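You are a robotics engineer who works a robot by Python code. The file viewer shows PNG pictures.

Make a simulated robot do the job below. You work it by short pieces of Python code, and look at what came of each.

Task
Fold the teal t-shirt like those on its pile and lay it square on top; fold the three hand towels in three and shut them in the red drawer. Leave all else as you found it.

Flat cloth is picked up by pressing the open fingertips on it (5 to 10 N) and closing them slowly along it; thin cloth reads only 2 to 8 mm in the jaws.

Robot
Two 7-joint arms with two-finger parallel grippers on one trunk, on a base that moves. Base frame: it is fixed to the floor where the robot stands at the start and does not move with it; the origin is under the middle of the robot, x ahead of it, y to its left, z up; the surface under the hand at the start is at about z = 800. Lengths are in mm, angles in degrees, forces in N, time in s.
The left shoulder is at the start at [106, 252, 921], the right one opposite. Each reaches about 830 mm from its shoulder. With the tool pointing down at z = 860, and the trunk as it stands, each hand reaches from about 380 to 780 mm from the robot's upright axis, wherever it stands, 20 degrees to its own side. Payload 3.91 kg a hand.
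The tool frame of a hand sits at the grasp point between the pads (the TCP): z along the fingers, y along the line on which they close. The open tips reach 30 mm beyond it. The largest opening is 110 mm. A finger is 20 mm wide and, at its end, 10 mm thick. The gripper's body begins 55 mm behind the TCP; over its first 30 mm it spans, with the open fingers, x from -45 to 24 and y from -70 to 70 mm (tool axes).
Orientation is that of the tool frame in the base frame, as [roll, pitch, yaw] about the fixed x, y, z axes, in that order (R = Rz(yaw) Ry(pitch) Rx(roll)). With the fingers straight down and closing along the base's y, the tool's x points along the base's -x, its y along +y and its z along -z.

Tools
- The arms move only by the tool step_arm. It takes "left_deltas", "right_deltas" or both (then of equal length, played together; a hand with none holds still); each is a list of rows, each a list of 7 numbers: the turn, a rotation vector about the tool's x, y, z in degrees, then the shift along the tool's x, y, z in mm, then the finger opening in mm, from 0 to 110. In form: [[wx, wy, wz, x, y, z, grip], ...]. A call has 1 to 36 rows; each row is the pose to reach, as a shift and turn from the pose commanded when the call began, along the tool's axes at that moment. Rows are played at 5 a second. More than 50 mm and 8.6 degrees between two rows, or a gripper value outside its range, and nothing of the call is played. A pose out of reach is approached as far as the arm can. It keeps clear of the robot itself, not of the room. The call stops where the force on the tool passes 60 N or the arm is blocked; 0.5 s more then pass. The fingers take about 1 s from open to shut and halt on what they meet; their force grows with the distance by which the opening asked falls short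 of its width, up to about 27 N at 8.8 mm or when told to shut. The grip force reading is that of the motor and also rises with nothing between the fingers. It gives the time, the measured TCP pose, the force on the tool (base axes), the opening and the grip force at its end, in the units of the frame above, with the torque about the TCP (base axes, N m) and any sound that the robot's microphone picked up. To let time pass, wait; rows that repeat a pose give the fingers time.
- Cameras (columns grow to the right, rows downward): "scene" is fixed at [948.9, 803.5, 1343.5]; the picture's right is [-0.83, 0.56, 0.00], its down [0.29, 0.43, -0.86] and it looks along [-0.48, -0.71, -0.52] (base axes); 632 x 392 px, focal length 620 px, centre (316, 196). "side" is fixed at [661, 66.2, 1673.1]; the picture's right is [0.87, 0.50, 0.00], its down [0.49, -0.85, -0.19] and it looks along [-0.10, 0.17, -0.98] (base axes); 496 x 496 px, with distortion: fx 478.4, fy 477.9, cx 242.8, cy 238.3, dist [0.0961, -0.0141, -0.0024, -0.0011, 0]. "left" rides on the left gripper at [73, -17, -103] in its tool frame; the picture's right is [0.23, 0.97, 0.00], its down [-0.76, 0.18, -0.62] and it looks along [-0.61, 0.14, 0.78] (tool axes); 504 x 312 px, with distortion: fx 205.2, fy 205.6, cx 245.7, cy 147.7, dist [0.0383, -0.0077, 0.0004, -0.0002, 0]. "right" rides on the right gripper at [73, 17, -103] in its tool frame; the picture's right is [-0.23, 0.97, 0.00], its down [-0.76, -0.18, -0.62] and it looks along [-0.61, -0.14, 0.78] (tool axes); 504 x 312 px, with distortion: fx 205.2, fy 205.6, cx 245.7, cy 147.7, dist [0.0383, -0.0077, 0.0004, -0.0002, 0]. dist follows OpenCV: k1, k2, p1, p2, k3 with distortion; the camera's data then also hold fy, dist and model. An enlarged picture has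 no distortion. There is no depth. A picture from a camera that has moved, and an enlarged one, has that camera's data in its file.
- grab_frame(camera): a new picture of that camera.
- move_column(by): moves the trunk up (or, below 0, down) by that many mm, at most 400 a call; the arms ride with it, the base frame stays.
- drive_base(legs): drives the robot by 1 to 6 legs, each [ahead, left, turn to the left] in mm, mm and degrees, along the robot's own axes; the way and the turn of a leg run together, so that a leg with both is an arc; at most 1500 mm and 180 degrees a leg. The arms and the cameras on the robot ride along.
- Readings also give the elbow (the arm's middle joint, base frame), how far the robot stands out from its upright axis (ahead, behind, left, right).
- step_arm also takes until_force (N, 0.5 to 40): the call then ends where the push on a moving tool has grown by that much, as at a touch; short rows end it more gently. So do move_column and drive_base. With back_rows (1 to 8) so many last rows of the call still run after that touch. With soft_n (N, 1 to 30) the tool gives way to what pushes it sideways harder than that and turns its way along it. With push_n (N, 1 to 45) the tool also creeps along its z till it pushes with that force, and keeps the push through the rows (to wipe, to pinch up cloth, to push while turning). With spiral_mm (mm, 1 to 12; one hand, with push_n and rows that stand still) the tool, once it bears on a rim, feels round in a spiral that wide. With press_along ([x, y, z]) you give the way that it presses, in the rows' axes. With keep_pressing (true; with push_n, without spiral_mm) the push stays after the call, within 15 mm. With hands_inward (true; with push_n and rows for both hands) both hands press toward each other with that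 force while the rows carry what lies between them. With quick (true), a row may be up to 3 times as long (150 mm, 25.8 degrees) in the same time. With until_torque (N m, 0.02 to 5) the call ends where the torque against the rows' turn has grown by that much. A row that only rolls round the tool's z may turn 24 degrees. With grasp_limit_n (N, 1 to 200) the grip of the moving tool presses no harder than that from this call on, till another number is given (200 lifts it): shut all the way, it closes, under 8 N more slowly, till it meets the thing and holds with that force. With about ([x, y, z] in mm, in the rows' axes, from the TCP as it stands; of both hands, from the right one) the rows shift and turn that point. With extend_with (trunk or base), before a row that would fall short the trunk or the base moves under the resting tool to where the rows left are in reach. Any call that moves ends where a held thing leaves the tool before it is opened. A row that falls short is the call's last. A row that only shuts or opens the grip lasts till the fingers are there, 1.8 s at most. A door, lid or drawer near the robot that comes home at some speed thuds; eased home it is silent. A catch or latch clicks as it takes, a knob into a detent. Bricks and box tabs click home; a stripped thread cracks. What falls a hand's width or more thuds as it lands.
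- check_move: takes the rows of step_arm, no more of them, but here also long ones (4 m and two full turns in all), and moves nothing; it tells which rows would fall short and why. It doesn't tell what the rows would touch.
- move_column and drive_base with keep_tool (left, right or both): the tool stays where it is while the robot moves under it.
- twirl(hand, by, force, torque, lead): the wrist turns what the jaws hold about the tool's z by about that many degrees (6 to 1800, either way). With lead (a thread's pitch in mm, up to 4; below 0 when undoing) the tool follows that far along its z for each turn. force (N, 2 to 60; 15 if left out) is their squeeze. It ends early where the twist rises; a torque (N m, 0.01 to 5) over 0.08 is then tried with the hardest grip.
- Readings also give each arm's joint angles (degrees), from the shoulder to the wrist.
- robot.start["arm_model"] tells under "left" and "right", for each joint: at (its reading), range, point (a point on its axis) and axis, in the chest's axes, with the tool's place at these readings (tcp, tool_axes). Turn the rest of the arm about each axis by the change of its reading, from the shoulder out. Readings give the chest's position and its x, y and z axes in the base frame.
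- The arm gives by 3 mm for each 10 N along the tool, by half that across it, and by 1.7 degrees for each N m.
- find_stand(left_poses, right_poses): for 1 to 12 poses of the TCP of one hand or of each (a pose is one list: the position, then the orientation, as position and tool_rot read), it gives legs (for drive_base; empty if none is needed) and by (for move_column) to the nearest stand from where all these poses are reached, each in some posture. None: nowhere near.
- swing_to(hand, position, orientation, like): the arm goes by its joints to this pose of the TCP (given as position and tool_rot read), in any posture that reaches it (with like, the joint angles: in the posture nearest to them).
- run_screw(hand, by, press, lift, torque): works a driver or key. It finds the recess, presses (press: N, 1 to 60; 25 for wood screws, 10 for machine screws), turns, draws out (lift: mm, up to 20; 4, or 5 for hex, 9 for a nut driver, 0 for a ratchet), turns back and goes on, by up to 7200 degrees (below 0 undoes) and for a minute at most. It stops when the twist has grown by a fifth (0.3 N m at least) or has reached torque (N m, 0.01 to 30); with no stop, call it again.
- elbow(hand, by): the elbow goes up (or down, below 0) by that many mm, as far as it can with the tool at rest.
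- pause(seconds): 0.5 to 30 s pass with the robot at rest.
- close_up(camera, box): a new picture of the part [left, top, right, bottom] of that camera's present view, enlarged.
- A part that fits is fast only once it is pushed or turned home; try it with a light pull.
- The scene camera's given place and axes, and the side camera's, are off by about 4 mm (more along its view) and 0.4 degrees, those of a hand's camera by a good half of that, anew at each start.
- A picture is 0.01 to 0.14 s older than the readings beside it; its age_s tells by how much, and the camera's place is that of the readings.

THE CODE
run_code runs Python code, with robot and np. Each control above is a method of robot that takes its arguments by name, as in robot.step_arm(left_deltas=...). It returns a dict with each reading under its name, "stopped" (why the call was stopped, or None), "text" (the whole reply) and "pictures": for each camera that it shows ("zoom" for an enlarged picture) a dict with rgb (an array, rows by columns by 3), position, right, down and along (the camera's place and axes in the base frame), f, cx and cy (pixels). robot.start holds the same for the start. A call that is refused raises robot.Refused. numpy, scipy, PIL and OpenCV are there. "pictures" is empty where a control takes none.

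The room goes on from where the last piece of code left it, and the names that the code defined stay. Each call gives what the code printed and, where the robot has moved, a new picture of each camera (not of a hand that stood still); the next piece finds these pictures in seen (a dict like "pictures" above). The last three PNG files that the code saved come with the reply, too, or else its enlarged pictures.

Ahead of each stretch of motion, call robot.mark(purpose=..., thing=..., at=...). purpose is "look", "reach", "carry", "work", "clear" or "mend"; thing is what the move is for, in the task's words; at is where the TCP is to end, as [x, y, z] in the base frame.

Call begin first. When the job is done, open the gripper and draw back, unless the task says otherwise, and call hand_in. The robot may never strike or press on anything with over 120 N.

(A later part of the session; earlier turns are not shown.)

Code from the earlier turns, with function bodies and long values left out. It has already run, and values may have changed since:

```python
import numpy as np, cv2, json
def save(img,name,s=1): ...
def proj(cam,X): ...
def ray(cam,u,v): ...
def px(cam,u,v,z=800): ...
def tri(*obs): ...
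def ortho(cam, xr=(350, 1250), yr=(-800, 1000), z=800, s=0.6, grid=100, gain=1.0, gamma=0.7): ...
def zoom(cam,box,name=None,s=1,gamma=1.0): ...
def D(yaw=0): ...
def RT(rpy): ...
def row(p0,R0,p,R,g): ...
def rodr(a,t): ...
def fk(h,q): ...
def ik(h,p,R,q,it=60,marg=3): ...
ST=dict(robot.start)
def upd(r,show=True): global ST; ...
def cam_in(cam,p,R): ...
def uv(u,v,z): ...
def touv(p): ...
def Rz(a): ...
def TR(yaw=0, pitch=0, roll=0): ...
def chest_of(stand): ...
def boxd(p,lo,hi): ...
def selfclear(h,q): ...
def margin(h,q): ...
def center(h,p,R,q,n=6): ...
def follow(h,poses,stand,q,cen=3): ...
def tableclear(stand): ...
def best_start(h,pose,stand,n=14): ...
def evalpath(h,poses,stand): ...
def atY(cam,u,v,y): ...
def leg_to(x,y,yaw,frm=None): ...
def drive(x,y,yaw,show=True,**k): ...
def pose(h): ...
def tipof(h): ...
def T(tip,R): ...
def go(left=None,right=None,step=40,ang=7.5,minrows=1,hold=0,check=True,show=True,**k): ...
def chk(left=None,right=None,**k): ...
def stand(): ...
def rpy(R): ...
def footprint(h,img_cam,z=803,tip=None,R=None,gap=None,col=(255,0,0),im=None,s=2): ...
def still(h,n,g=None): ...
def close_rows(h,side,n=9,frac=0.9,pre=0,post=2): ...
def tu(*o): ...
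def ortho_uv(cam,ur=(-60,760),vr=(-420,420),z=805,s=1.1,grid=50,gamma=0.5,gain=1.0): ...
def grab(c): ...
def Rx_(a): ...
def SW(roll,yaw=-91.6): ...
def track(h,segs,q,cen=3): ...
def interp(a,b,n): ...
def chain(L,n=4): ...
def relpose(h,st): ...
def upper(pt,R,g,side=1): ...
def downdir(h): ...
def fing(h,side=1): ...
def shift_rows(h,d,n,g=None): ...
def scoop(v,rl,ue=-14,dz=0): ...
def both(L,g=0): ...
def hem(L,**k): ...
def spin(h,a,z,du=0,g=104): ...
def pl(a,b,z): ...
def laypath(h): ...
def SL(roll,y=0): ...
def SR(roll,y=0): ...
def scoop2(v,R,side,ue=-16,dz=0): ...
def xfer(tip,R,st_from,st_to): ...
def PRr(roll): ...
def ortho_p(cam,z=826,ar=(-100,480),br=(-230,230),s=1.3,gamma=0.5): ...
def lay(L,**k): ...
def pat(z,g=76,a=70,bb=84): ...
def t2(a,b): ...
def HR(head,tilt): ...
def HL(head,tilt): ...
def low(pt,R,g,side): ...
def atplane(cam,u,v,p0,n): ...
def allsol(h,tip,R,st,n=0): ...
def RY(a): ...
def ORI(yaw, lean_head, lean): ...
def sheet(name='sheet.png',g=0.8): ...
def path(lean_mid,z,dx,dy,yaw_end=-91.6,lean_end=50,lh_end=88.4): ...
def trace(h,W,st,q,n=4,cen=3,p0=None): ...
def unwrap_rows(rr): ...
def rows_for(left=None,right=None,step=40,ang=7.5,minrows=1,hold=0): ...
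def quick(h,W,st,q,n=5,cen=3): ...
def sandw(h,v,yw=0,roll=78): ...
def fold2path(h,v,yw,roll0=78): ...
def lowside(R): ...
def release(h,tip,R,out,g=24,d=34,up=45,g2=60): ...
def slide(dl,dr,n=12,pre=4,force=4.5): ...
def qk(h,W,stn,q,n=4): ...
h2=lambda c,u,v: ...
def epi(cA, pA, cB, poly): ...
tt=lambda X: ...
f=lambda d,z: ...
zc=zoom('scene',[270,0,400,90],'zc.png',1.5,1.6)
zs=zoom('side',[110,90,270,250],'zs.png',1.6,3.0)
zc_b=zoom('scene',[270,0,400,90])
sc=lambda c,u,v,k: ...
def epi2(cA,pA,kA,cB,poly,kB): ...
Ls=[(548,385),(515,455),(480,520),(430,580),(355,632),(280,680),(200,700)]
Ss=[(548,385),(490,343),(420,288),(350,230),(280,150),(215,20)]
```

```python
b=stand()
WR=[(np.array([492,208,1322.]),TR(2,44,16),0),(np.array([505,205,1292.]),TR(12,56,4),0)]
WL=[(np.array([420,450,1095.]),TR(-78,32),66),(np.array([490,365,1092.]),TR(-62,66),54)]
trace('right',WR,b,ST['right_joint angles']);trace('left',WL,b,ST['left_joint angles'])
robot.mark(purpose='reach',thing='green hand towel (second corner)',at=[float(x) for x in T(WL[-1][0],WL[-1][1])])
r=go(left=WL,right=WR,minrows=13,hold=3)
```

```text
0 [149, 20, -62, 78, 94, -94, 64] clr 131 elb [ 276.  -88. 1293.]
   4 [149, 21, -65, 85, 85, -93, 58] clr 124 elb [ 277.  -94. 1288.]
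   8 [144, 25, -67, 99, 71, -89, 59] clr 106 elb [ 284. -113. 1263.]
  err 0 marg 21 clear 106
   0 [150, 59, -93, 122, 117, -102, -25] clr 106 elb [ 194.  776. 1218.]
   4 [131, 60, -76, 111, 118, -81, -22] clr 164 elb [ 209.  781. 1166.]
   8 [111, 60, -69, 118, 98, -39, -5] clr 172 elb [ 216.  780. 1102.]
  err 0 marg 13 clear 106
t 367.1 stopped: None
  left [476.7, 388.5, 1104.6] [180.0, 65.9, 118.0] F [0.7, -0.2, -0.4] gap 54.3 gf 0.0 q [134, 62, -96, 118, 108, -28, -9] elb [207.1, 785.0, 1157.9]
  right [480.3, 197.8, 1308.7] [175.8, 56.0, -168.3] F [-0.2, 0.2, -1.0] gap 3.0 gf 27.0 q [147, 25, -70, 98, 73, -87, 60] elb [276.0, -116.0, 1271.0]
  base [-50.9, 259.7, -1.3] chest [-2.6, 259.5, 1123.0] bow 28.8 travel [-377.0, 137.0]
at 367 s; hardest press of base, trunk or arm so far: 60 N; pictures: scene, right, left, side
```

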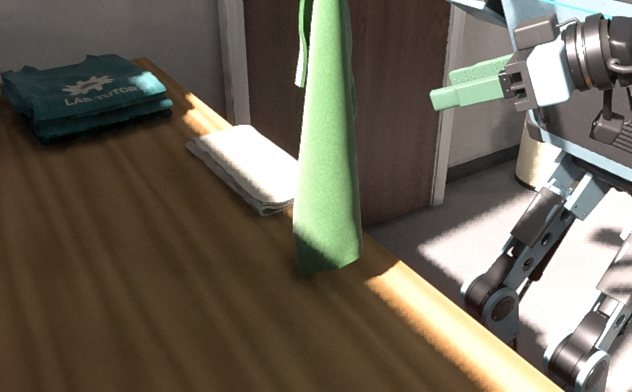

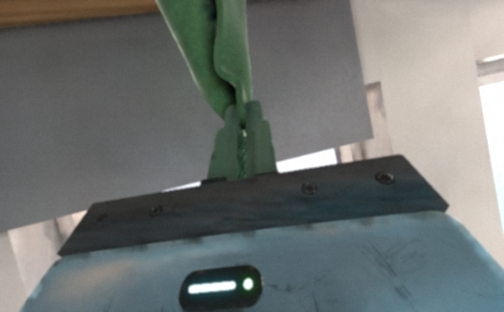

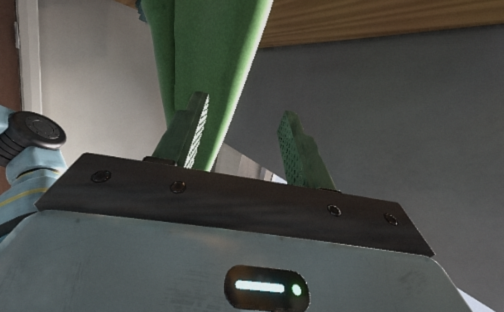

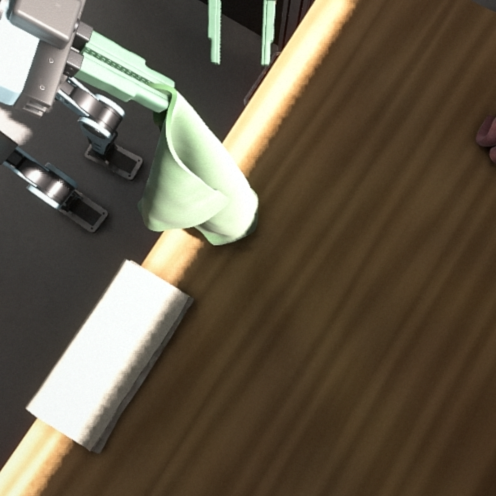

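```python
zc=zoom('scene',[260,0,400,110],'zc.png',1.5,1.0)
zs=zoom('side',[110,80,280,250],'zs.png',1.6,3.0)
zl=zoom('left',[120,0,300,180],'zl.png',1.5,0.7)
```

```text
at 368 s; hardest press of base, trunk or arm so far: 60 N; pictures: zc.png, zs.png, zl.png
```

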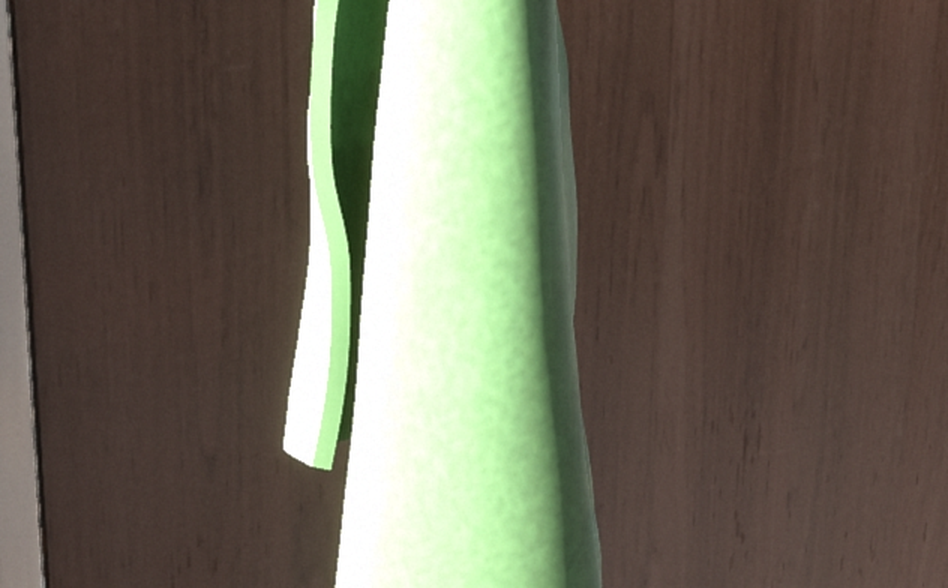

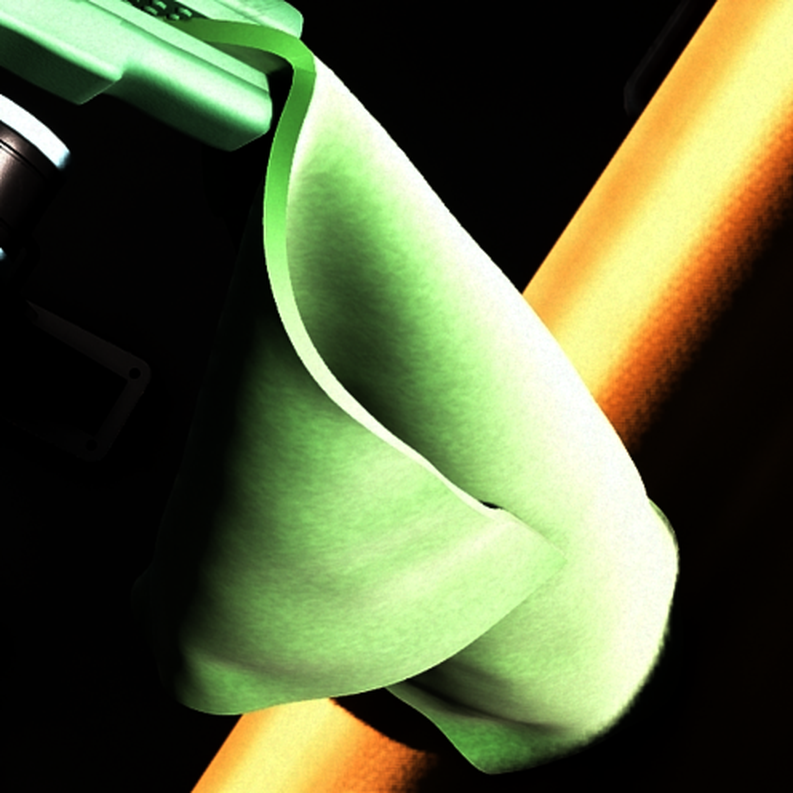

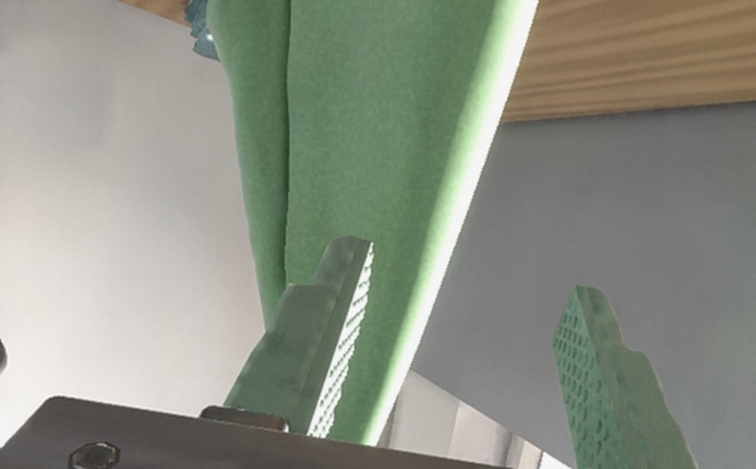

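```python
for z,ph in ((1260,15),(1230,12),(1290,20)):
    print(z,ph,quick('right',[(np.array([505,205,z]),TR(18,ph,4),0)],stand(),ST['right_joint angles']))
WR=[(np.array([512,200,1262.]),TR(18,14,4),0)]
robot.mark(purpose='mend',thing='green hand towel (open its drape)',at=[float(x) for x in T(WR[0][0],WR[0][1])])
r=go(right=WR,minrows=9,hold=4)
zc=zoom('scene',[240,20,420,150],'zc.png',1.5,1.0)
zl=zoom('left',[120,0,300,180],'zl.png',1.5,0.7)
```

```text
1260 15 (0, 12, 95, [155, 9, -86, 55, 112, -103, 32])
1230 12 (0, 13, 99, [153, 10, -88, 58, 113, -102, 34])
1290 20 (0, 12, 97, [156, 9, -82, 55, 107, -103, 32])
t 370.5 stopped: None
  left [476.6, 388.4, 1104.8] [179.9, 65.9, 117.9] F [1.0, -0.1, -0.4] gap 54.3 gf 0.0 q [134, 62, -96, 118, 108, -28, -9] elb [207.1, 785.0, 1157.9]
  right [505.8, 195.8, 1291.5] [176.3, 13.8, -162.0] F [-0.1, 0.1, -0.8] gap 3.0 gf 27.4 q [149, 5, -70, 49, 96, -112, 31] elb [291.0, -4.0, 1291.0]
  base [-50.9, 259.7, -1.3] chest [-2.8, 259.4, 1123.0] bow 28.8 travel [-377.0, 137.0]
at 372 s; hardest press of base, trunk or arm so far: 60 N; pictures: scene, right, side, zc.png, zl.png
```

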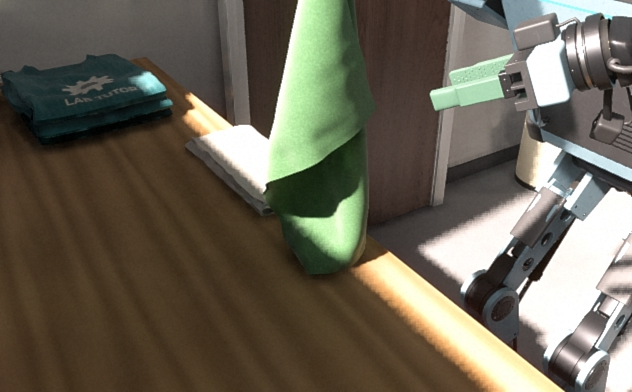

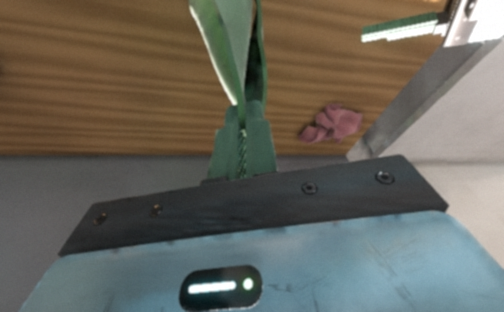

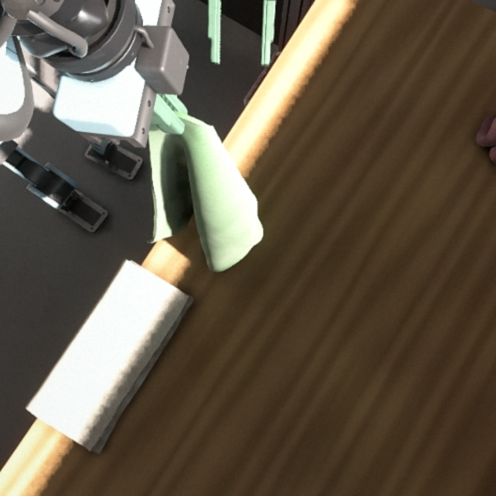

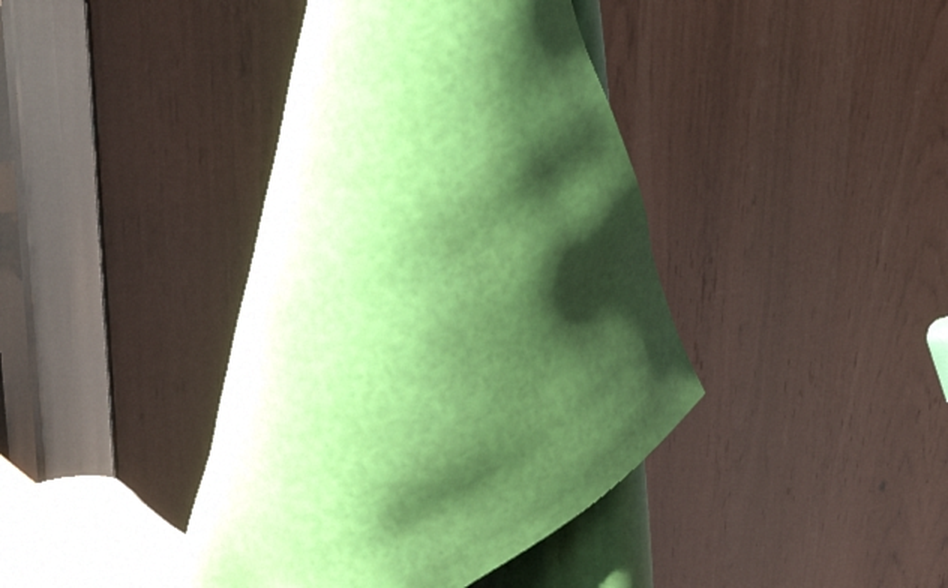

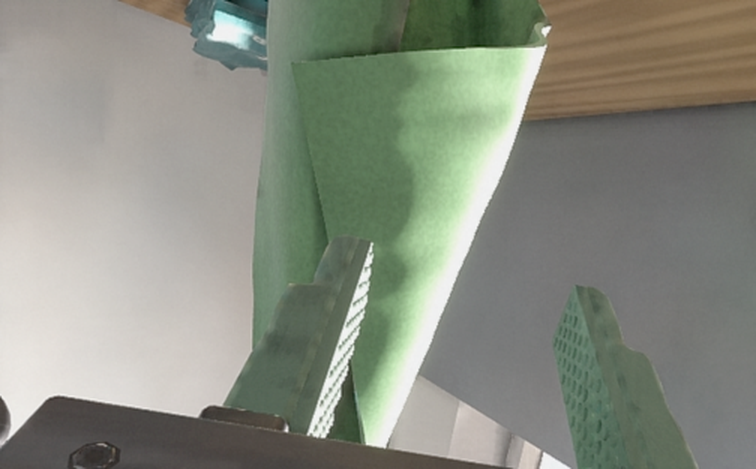

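```python
C2=tri(sc(zc,705,392,1.5),sc(zl,293,62,1.5));print('C2',C2)
Ls=[(293,62),(400,53),(470,48),(545,46)]
for q in [(650,455),(590,505),(520,553),(470,585)]: print('long',epi2(zc,q,1.5,zl,Ls,1.5))
Ss=[(293,62),(305,130),(322,220),(345,330),(362,440)]
for q in [(672,320),(645,210),(608,100),(572,0)]: print('short',epi2(zc,q,1.5,zl,Ss,1.5))
zs=zoom('side',[120,90,300,280],'zs.png',1.4,2.0)
zr=zoom('right',[170,0,290,130],'zr.png',1.5,0.8)
```

```text
C2 (array([ 465.9,  241.2, 1026.9]), [3.2, 3.2])
long (array([ 485.6,  242.1, 1016.1]), 0.3)
long (array([ 506.3,  242. , 1006.7]), 0.3)
long (array([529.6, 241. , 997.3]), 0.2)
long (array([544. , 237.5, 990.5]), 0.2)
short (array([ 477.9,  239.4, 1053.8]), 0.3)
short (array([ 490.2,  240.7, 1088.5]), 0.0)
short (array([ 503. ,  239.2, 1120.3]), 0.0)
short (array([ 513.7,  236.8, 1147.7]), 0.4)
at 375 s; hardest press of base, trunk or arm so far: 60 N; pictures: zs.png, zr.png
```

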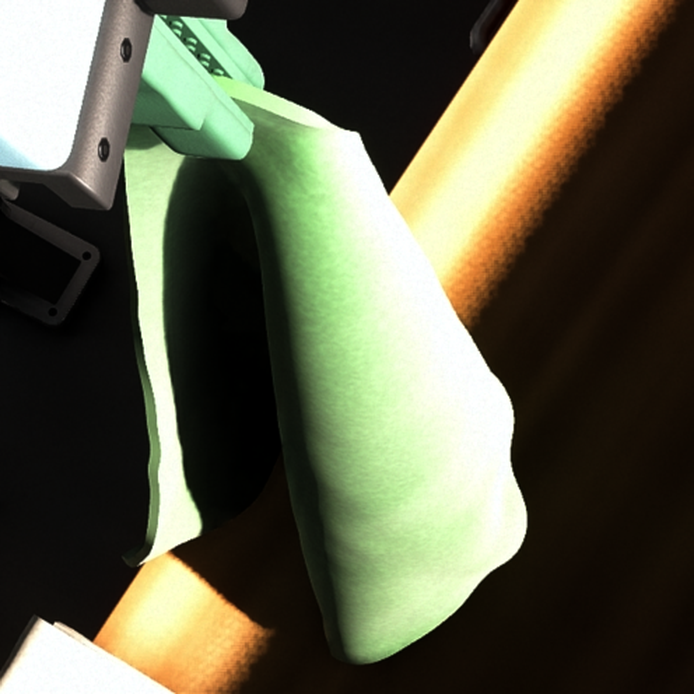

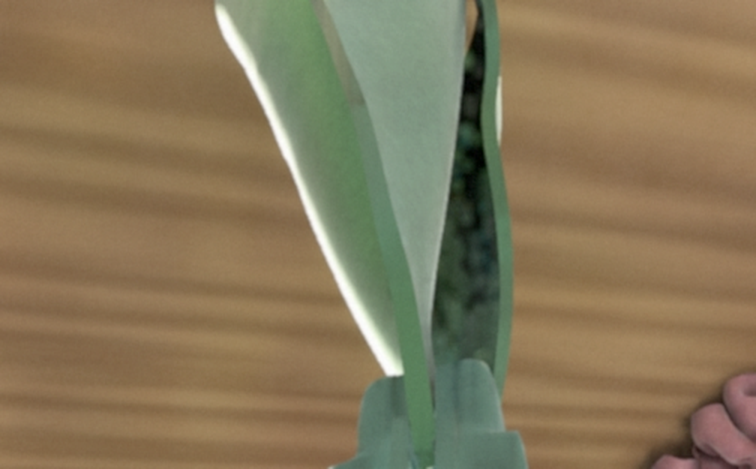

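```python
WR=[(np.array([540,215,1262.]),TR(-14,15,4),0)]
WL=[(np.array([468,312,1066.]),TR(-34,63),40)]
print(quick('right',WR,stand(),ST['right_joint angles']),quick('left',WL,stand(),ST['left_joint angles']))
robot.mark(purpose='reach',thing='green hand towel (second corner)',at=[float(x) for x in T(WL[0][0],WL[0][1])])
r=go(left=WL,right=WR,minrows=11,hold=4)
zc=zoom('scene',[240,20,420,150],'zc.png',1.5,1.0)
zl=zoom('left',[150,0,330,180],'zl.png',1.5,0.7)
```

```text
(0, 9, 58, [158, -3, -96, 35, 110, -105, 53]) (0, 9, 80, [121, 47, -82, 135, 42, -63, 67])
t 378.2 stopped: None
  left [446.5, 327.4, 1079.0] [-179.6, 63.3, 146.3] F [0.8, 0.4, -0.4] gap 39.1 gf 0.1 q [133, 47, -94, 135, 41, -57, 75] elb [267.9, 729.0, 1172.1]
  right [531.6, 214.7, 1290.6] [175.8, 15.3, 166.3] F [-0.3, 0.2, -0.9] gap 3.0 gf 27.2 q [152, -4, -77, 36, 92, -111, 54] elb [281.1, 51.0, 1302.0]
  base [-50.9, 259.7, -1.3] chest [-3.0, 259.5, 1124.0] bow 28.7 travel [-377.0, 137.0]
at 379 s; hardest press of base, trunk or arm so far: 60 N; pictures: scene, right, left, side, zc.png, zl.png
```

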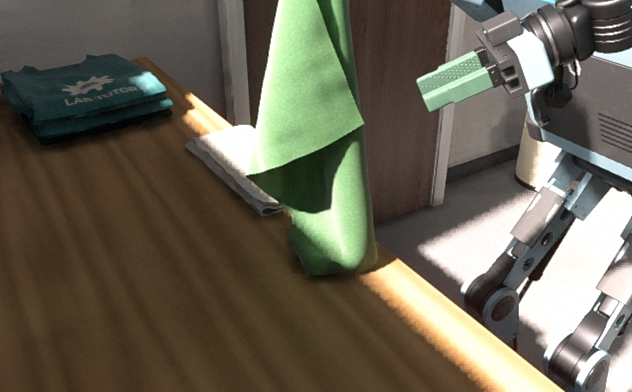

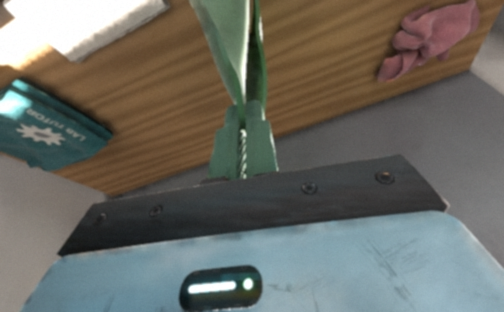

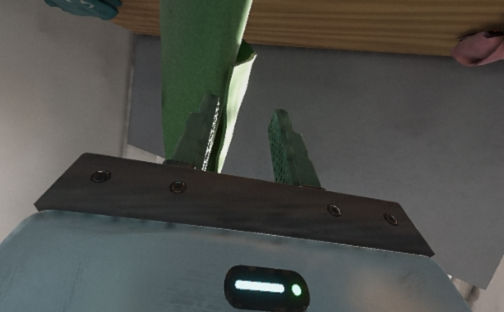

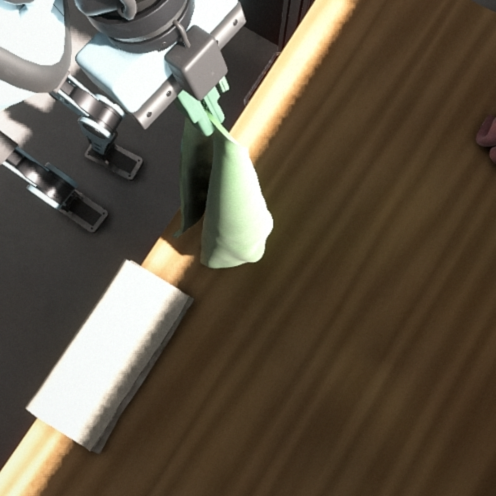

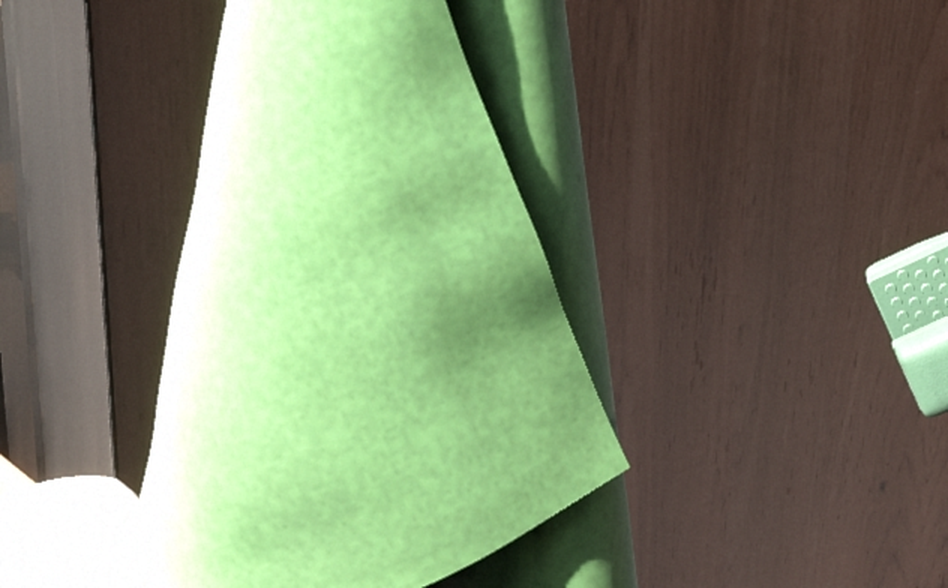

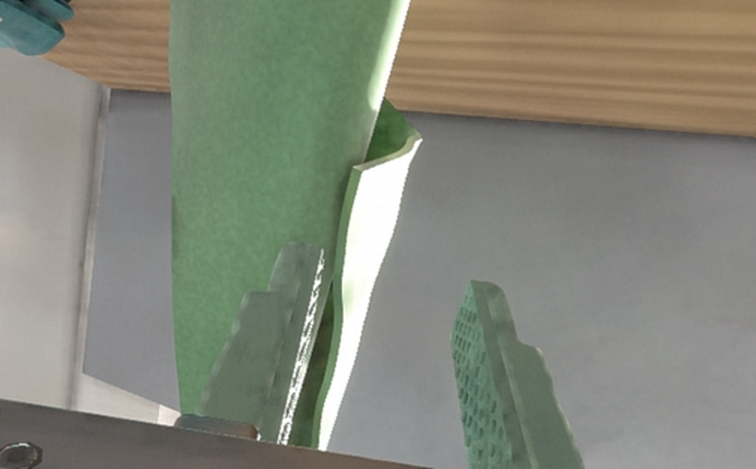

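```python
C2=tri(sc(zc,629,467,1.5),sc(zl,358,169,1.5));print('C2',C2)
Ls=[(358,169),(385,161),(408,152),(420,140)]
for q in [(570,503),(500,545),(430,582)]: print('long',epi2(zc,q,1.5,zl,Ls,1.5))
Ss=[(358,169),(348,220),(340,290),(332,370),(320,440)]
for q in [(595,390),(560,300),(520,190),(470,70)]: print('short',epi2(zc,q,1.5,zl,Ss,1.5))
zc2=zoom('scene',[280,90,420,230],'zc2.png',1.5,0.8)
zr=zoom('right',[200,0,290,100],'zr.png',1.5,0.7)
for z in (1030,):
    for q in [(365,160),(380,100),(395,50)]:
        print([np.round(np.array(zl['position'])+ray(zl,q[0]/1.5,q[1]/1.5)*k) for k in (190,210,230,250)])
```

```text
C2 (array([ 511.5,  265.4, 1026.6]), [1.4, 1.4])
long (array([ 527.9,  260.7, 1020.1]), 0.1)
long (array([ 548.6,  257.6, 1012. ]), 0.0)
long (array([ 568.1,  252.9, 1004.5]), 0.0)
short (array([ 520.7,  260.6, 1051. ]), 0.1)
short (array([ 530.3,  256.8, 1077.3]), 0.3)
short (array([ 540.9,  252.8, 1107.4]), 0.1)
short (array([ 552.2,  246.3, 1138.2]), 0.0)
[array([ 491.,  282., 1026.]), array([ 507.,  271., 1023.]), array([ 524.,  260., 1019.]), array([ 540.,  250., 1016.])]
[array([ 488.,  285., 1009.]), array([ 504.,  275., 1004.]), array([521., 264., 998.]), array([537., 254., 993.])]
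[array([485., 289., 996.]), array([501., 279., 989.]), array([517., 269., 982.]), array([533., 259., 975.])]
at 379 s; hardest press of base, trunk or arm so far: 60 N; pictures: zc2.png, zr.png
```

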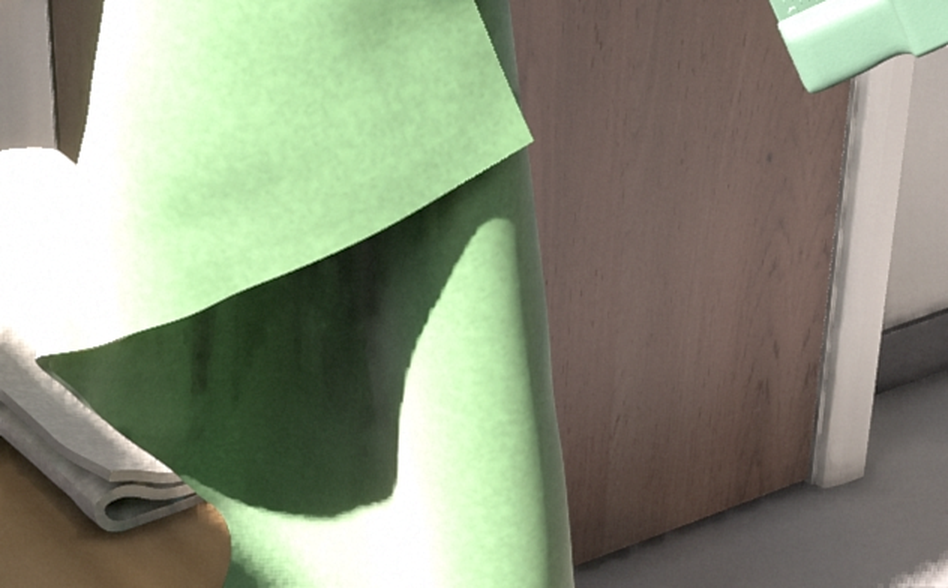

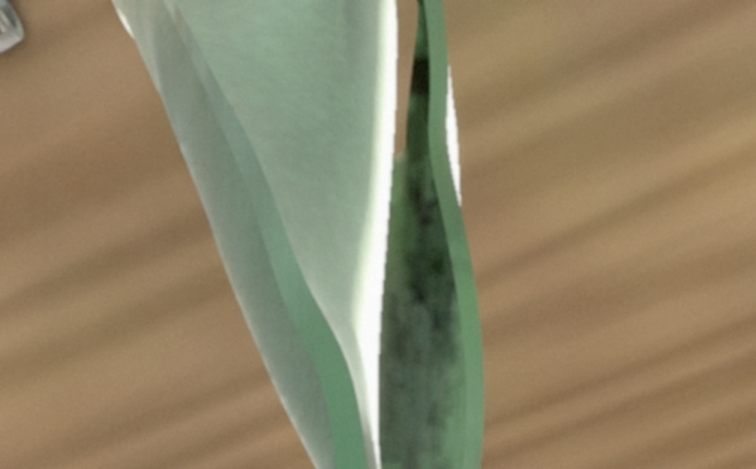

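```python
Rr_=[(396,-200),(395,0),(392,120),(386,230),(380,330),(378,400),(380,460)]
for q in [(535,20),(548,120),(565,230),(590,400)]: print('ridge',epi2(zc,q,1.5,zr,Rr_,1.5))
Er=[(425,-200),(432,0),(437,100),(450,200),(468,300),(476,400),(470,465)]
for q in [(560,300),(520,190),(470,70),(446,0)]: print('edge',epi2(zc,q,1.5,zr,Er,1.5))
p,R=pose('left');print(R.apply([0,1,0]),fing('left',-1),fing('left',1))
```

```text
ridge (array([ 527.8,  240.2, 1145.2]), 0.2)
ridge (array([ 526.6,  244.9, 1120.7]), 0.0)
ridge (array([ 524.4,  250.3, 1092.7]), 0.0)
ridge (array([ 520.9,  258.9, 1047.6]), 0.0)
edge (array([ 531.3,  258.7, 1077.7]), 0.3)
edge (array([ 539.5,  251.2, 1106.5]), 0.2)
edge (array([ 550. ,  243.6, 1137.1]), 0.2)
edge (array([ 555.3,  240.4, 1154.5]), 0.0)
[ 0.56001969  0.82847336 -0.00313681] [ 457.75161514  296.20334577 1065.56132469] [ 479.64838486  328.59665423 1065.43867531]
at 379 s; hardest press of base, trunk or arm so far: 60 N; pictures: none, as the robot has not moved
```

```python
b=stand();qR=ST['right_joint angles']
for tip in ([520,190,1305],[500,150,1305],[520,110,1300]):
  for yaw,ph,ro in ((105,-22,-25),(105,-22,-40),(120,-25,-25),(120,-30,-10),(95,-15,-35),(135,-30,-10)):
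    tip=np.array(tip,float)
    W=[(tipof('right')*0.5+tip*0.5+[0,0,15],ORI(-14+(yaw+14)/2,0,25),0),(tip,TR(yaw,ph,ro),0)]
    print(tip,yaw,ph,ro,np.round(TR(yaw,ph,ro).apply([0,0,1]),2),quick('right',W,b,qR))
```

```text
[ 520.  190. 1305.] 105 -22 -25 [ 0.5  -0.22 -0.84] (0, 8, 59, [161, 2, -89, 55, 92, -107, -63])
[ 520.  190. 1305.] 105 -22 -40 [ 0.7  -0.11 -0.71] (0, 9, 59, [156, 13, -80, 77, 79, -101, -54])
[ 520.  190. 1305.] 120 -25 -25 [ 0.56 -0.12 -0.82] (0, 9, 59, [159, 8, -84, 63, 89, -104, -73])
[ 520.  190. 1305.] 120 -30 -10 [ 0.4  -0.34 -0.85] (0, 4, 58, [164, -7, -101, 39, 99, -111, -86])
[ 520.  190. 1305.] 95 -15 -35 [ 0.59 -0.16 -0.79] (0, 9, 59, [159, 8, -84, 66, 86, -104, -47])
[ 520.  190. 1305.] 135 -30 -10 [ 0.47 -0.23 -0.85] (0, 7, 59, [162, 1, -91, 52, 94, -108, -93])
[ 500.  150. 1305.] 105 -22 -25 [ 0.5  -0.22 -0.84] (0, 6, 59, [162, 11, -88, 67, 93, -109, -60])
[ 500.  150. 1305.] 105 -22 -40 [ 0.7  -0.11 -0.71] (0, 9, 59, [157, 20, -80, 85, 82, -103, -53])
[ 500.  150. 1305.] 120 -25 -25 [ 0.56 -0.12 -0.82] (0, 9, 59, [160, 16, -83, 73, 91, -105, -71])
[ 500.  150. 1305.] 120 -30 -10 [ 0.4  -0.34 -0.85] (0, 3, 59, [165, 4, -98, 56, 98, -112, -80])
[ 500.  150. 1305.] 95 -15 -35 [ 0.59 -0.16 -0.79] (0, 9, 59, [160, 16, -84, 76, 88, -106, -45])
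[ 500.  150. 1305.] 135 -30 -10 [ 0.47 -0.23 -0.85] (0, 6, 59, [162, 10, -89, 64, 94, -109, -89])
[ 520.  110. 1300.] 105 -22 -25 [ 0.5  -0.22 -0.84] (0, 8, 59, [162, 16, -92, 67, 93, -106, -64])
[ 520.  110. 1300.] 105 -22 -40 [ 0.7  -0.11 -0.71] (0, 9, 59, [155, 25, -80, 86, 80, -101, -57])
[ 520.  110. 1300.] 120 -25 -25 [ 0.56 -0.12 -0.82] (0, 9, 59, [158, 20, -84, 74, 89, -104, -76])
[ 520.  110. 1300.] 120 -30 -10 [ 0.4  -0.34 -0.85] (0, 4, 59, [166, 8, -102, 57, 99, -108, -84])
[ 520.  110. 1300.] 95 -15 -35 [ 0.59 -0.16 -0.79] (0, 9, 59, [159, 20, -85, 76, 86, -104, -49])
[ 520.  110. 1300.] 135 -30 -10 [ 0.47 -0.23 -0.85] (0, 7, 59, [163, 14, -94, 65, 96, -106, -93])
at 379 s; hardest press of base, trunk or arm so far: 60 N; pictures: none, as the robot has not moved
```

```python
WR=[(np.array([532,205,1296.]),ORI(22,0,26),0),(np.array([525,185,1312.]),ORI(70,-8,30),0),(np.array([520,172,1304.]),TR(118,-25,-25),0)]
tl=tipof('left')
WL=[(tl+[-4,10,8],TR(-38,63),42),(tl+[-2,22,20],TR(-46,63),46),(np.array([470,340,1092.]),TR(-54,63),50)]
r=go(left=WL,right=WR,ang=7,hold=5)
zc=zoom('scene',[240,0,420,130],'zc.png',1.5,1.0)
zl=zoom('left',[150,0,330,180],'zl.png',1.5,0.7)
```

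```text
t 384.0 stopped: None
  left [454.2, 361.5, 1105.8] [179.8, 62.8, 125.8] F [0.7, 0.1, -0.7] gap 48.3 gf 0.1 q [141, 58, -100, 126, 78, -31, 29] elb [216.1, 773.9, 1183.1]
  right [504.2, 175.7, 1328.8] [-155.3, -24.8, -62.0] F [-0.1, 0.3, -0.9] gap 3.0 gf 26.7 q [157, 9, -80, 64, 85, -108, -73] elb [265.9, -23.9, 1324.0]
  base [-50.9, 259.7, -1.3] chest [-2.8, 259.5, 1122.5] bow 28.8 travel [-377.0, 137.0]
at 384 s; hardest press of base, trunk or arm so far: 60 N; pictures: scene, right, left, side, zc.png, zl.png
```

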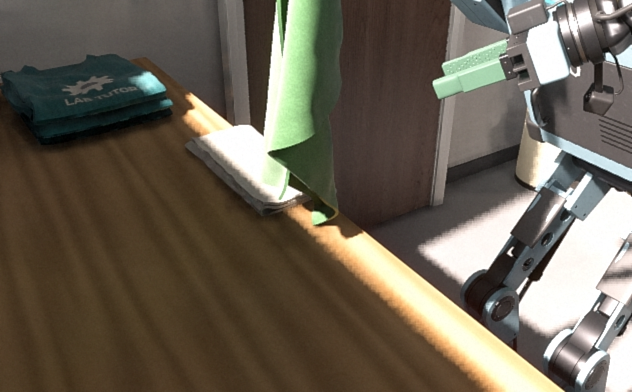

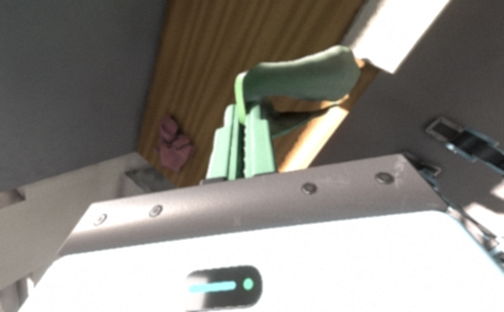

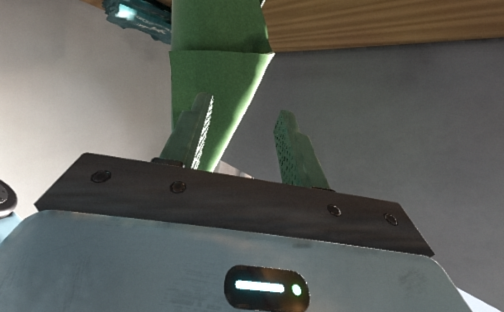

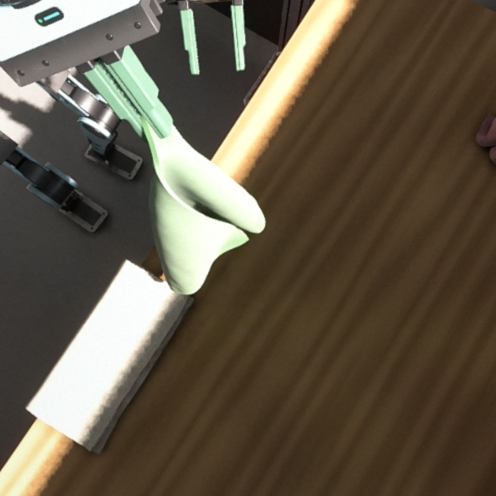

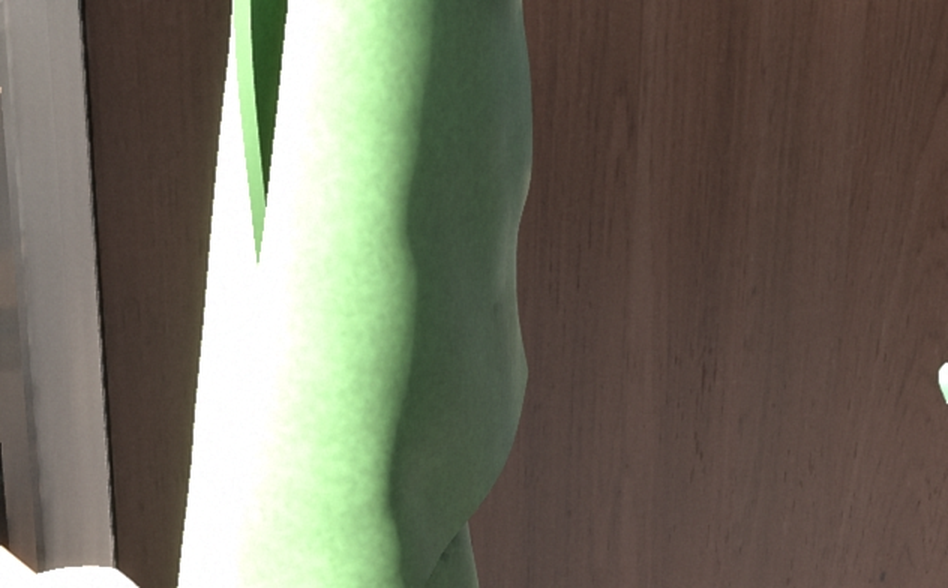

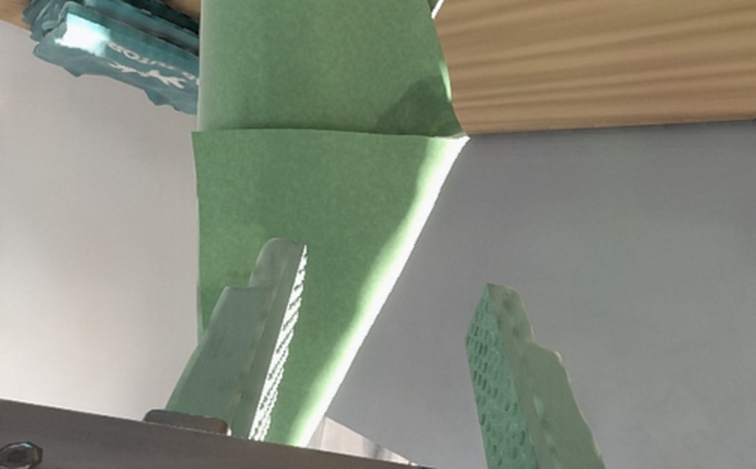

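```python
zr=zoom('right',[230,30,380,150],'zr.png',1.5,0.6)
zl=zoom('left',[150,0,330,180],'zl.png',1.5,0.7)
zc=zoom('scene',[240,20,420,170],'zc.png',1.5,0.6)
```

```text
at 384 s; hardest press of base, trunk or arm so far: 60 N; pictures: zr.png, zl.png, zc.png
```

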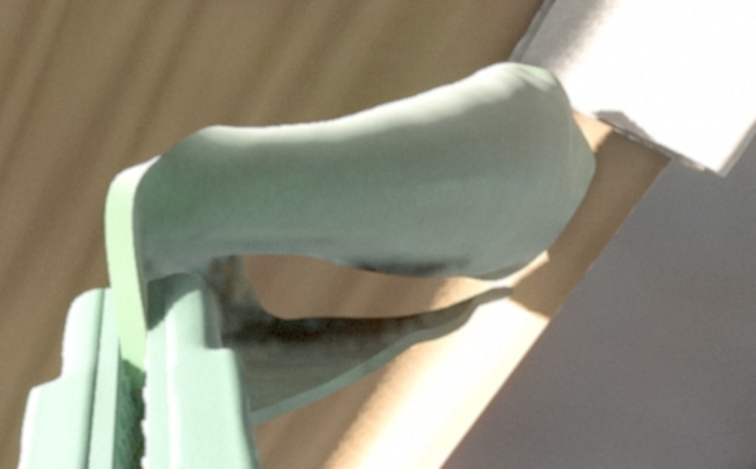

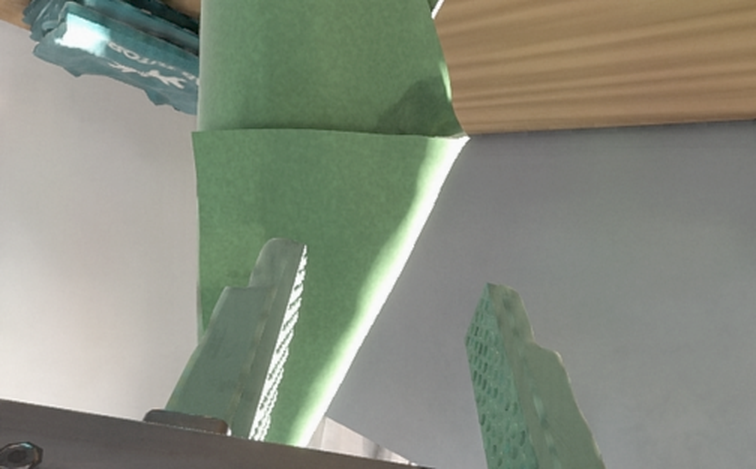

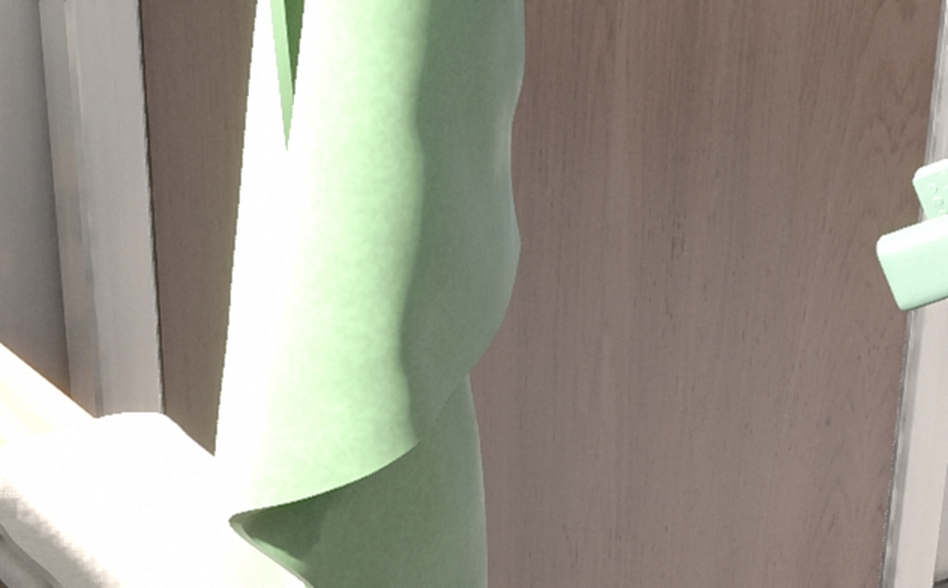

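```python
print('C2',tri(sc(zr,512,291,1.5),sc(zl,192,131,1.5),sc(zc,521,243,1.5)),tri(sc(zl,192,131,1.5),sc(zc,521,243,1.5)))
Ls=[(192,131),(250,129),(330,132),(400,136),(468,138)]
for q in [(512,290),(500,330),(470,372),(420,440),(330,485),(232,518)]: print('long',epi2(zc,q,1.5,zl,Ls,1.5))
for q in [(470,308),(420,315),(340,318),(280,318),(255,290)]: print('long r',epi2(zr,q,1.5,zl,Ls,1.5))
Ss=[(192,131),(197,200),(198,300),(203,370),(210,430)]
for q in [(470,318),(420,338),(370,365),(300,402),(255,417)]: print('short',epi2(zr,q,1.5,zl,Ss,1.5))
print('bulk outline at z=1060/1000/900')
for z in (1090,1060,1000,900): print(z,[np.round(px(zr,q[0]/1.5,q[1]/1.5,z)[:2]).tolist() for q in [(300,256),(400,274),(480,280),(540,255),(595,175),(560,80),(500,62)]])
```

```text
C2 (array([ 474.9,  166.3, 1039.3]), [1.1, 2.7, 2.9]) (array([ 474.8,  168.5, 1039.9]), [2.6, 2.6])
long (array([ 488.3,  182.2, 1033.3]), 0.1)
long (array([ 506.1,  200. , 1028.9]), 0.1)
long (array([ 527. ,  212.5, 1023.7]), 0.0)
long (array([ 559.7,  231.9, 1016. ]), 0.1)
long (array([ 590.3,  227.2, 1006.7]), 0.1)
long (array([617.9, 213.5, 997.5]), 0.0)
long r (array([ 487.1,  180.9, 1033.7]), 0.3)
long r (array([ 504.9,  195. , 1028.9]), 0.2)
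long r (array([ 539.9,  217.3, 1020.3]), 0.3)
long r (array([ 569.2,  234.4, 1013.6]), 0.3)
long r (array([ 590.7,  229.8, 1006.8]), 0.2)
short (array([ 482.2,  176.1, 1088.1]), 0.1)
short (array([ 490.3,  181.1, 1144.7]), 0.1)
short (array([ 496.1,  188.6, 1180.3]), 0.1)
short (array([ 500.5,  203.5, 1184.9]), 9.8)
short (array([ 504.6,  210.1, 1187.2]), 17.2)
bulk outline at z=1060/1000/900
1090 [[556.0, 187.0], [515.0, 174.0], [487.0, 162.0], [473.0, 144.0], [472.0, 112.0], [500.0, 90.0], [522.0, 92.0]]
1060 [[563.0, 192.0], [519.0, 178.0], [488.0, 165.0], [473.0, 146.0], [473.0, 111.0], [503.0, 87.0], [527.0, 90.0]]
1000 [[579.0, 204.0], [527.0, 187.0], [492.0, 172.0], [474.0, 150.0], [474.0, 110.0], [509.0, 82.0], [536.0, 85.0]]
900 [[604.0, 222.0], [541.0, 202.0], [498.0, 184.0], [476.0, 156.0], [475.0, 107.0], [519.0, 73.0], [552.0, 76.0]]
at 384 s; hardest press of base, trunk or arm so far: 60 N; pictures: none, as the robot has not moved
```

```python
b=stand()
for tip,R_ in (([560,228,1296],TR(102,-24,-26)),([560,228,1280],TR(98,-24,-28))):
    print(quick('right',[(np.array(tip,float),R_,0)],b,ST['right_joint angles']))
tr0=tipof('right');te=np.array([560,228,1288.])
WR=[(tr0*0.45+te*0.55,TR(108,-25,-26),0),(tr0*0.05+te*0.95,TR(101,-24,-27),0),(te,TR(100,-24,-27),0)]
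WL=[(np.array([470,330,1098.]),TR(-25,58),46),(np.array([470,262,1104.]),TR(6,56),42),(np.array([474,214,1104.]),TR(26,58),36)]
trace('left',WL,b,ST['left_joint angles']);chk(left=WL,right=WR)
r=go(left=WL,right=WR,minrows=15,hold=4)
zr=zoom('right',[230,30,380,150],'zr.png',1.5,0.6)
zl=zoom('left',[150,0,330,180],'zl.png',1.5,0.7)
zc=zoom('scene',[240,20,420,170],'zc.png',1.5,0.6)
```

```text
(0, 10, 43, [159, -13, -92, 29, 87, -105, -72])
(0, 10, 47, [158, -10, -94, 38, 87, -104, -64])
   0 [135, 58, -95, 126, 78, -33, 28] clr 126 elb [ 217.  774. 1172.]
   4 [130, 44, -82, 132, 53, -74, 71] clr 55 elb [ 278.  714. 1172.]
   8 [146, 13, -95, 115, 62, -97, 107] clr 43 elb [ 315.  548. 1268.]
   12 [154, -8, -105, 93, 76, -101, 120] clr 47 elb [ 287.  430. 1300.]
  err 0 marg 12 clear 42
11 every row is in reach
t 388.0 stopped: None
  left [451.2, 202.8, 1119.7] [179.7, 58.0, -154.0] F [0.5, -0.1, -1.1] gap 37.5 gf 0.0 q [150, -7, -101, 92, 72, -106, 119] elb [301.0, 434.1, 1279.1]
  right [543.6, 235.4, 1313.2] [-152.9, -24.0, -79.2] F [-0.1, 0.2, -1.0] gap 3.0 gf 27.2 q [157, -11, -86, 34, 80, -107, -69] elb [261.0, 94.0, 1312.9]
  base [-50.9, 259.7, -1.3] chest [-2.6, 259.4, 1121.8] bow 28.8 travel [-377.0, 137.0]
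at 389 s; hardest press of base, trunk or arm so far: 60 N; pictures: scene, right, left, side, zr.png, zl.png, zc.png
```

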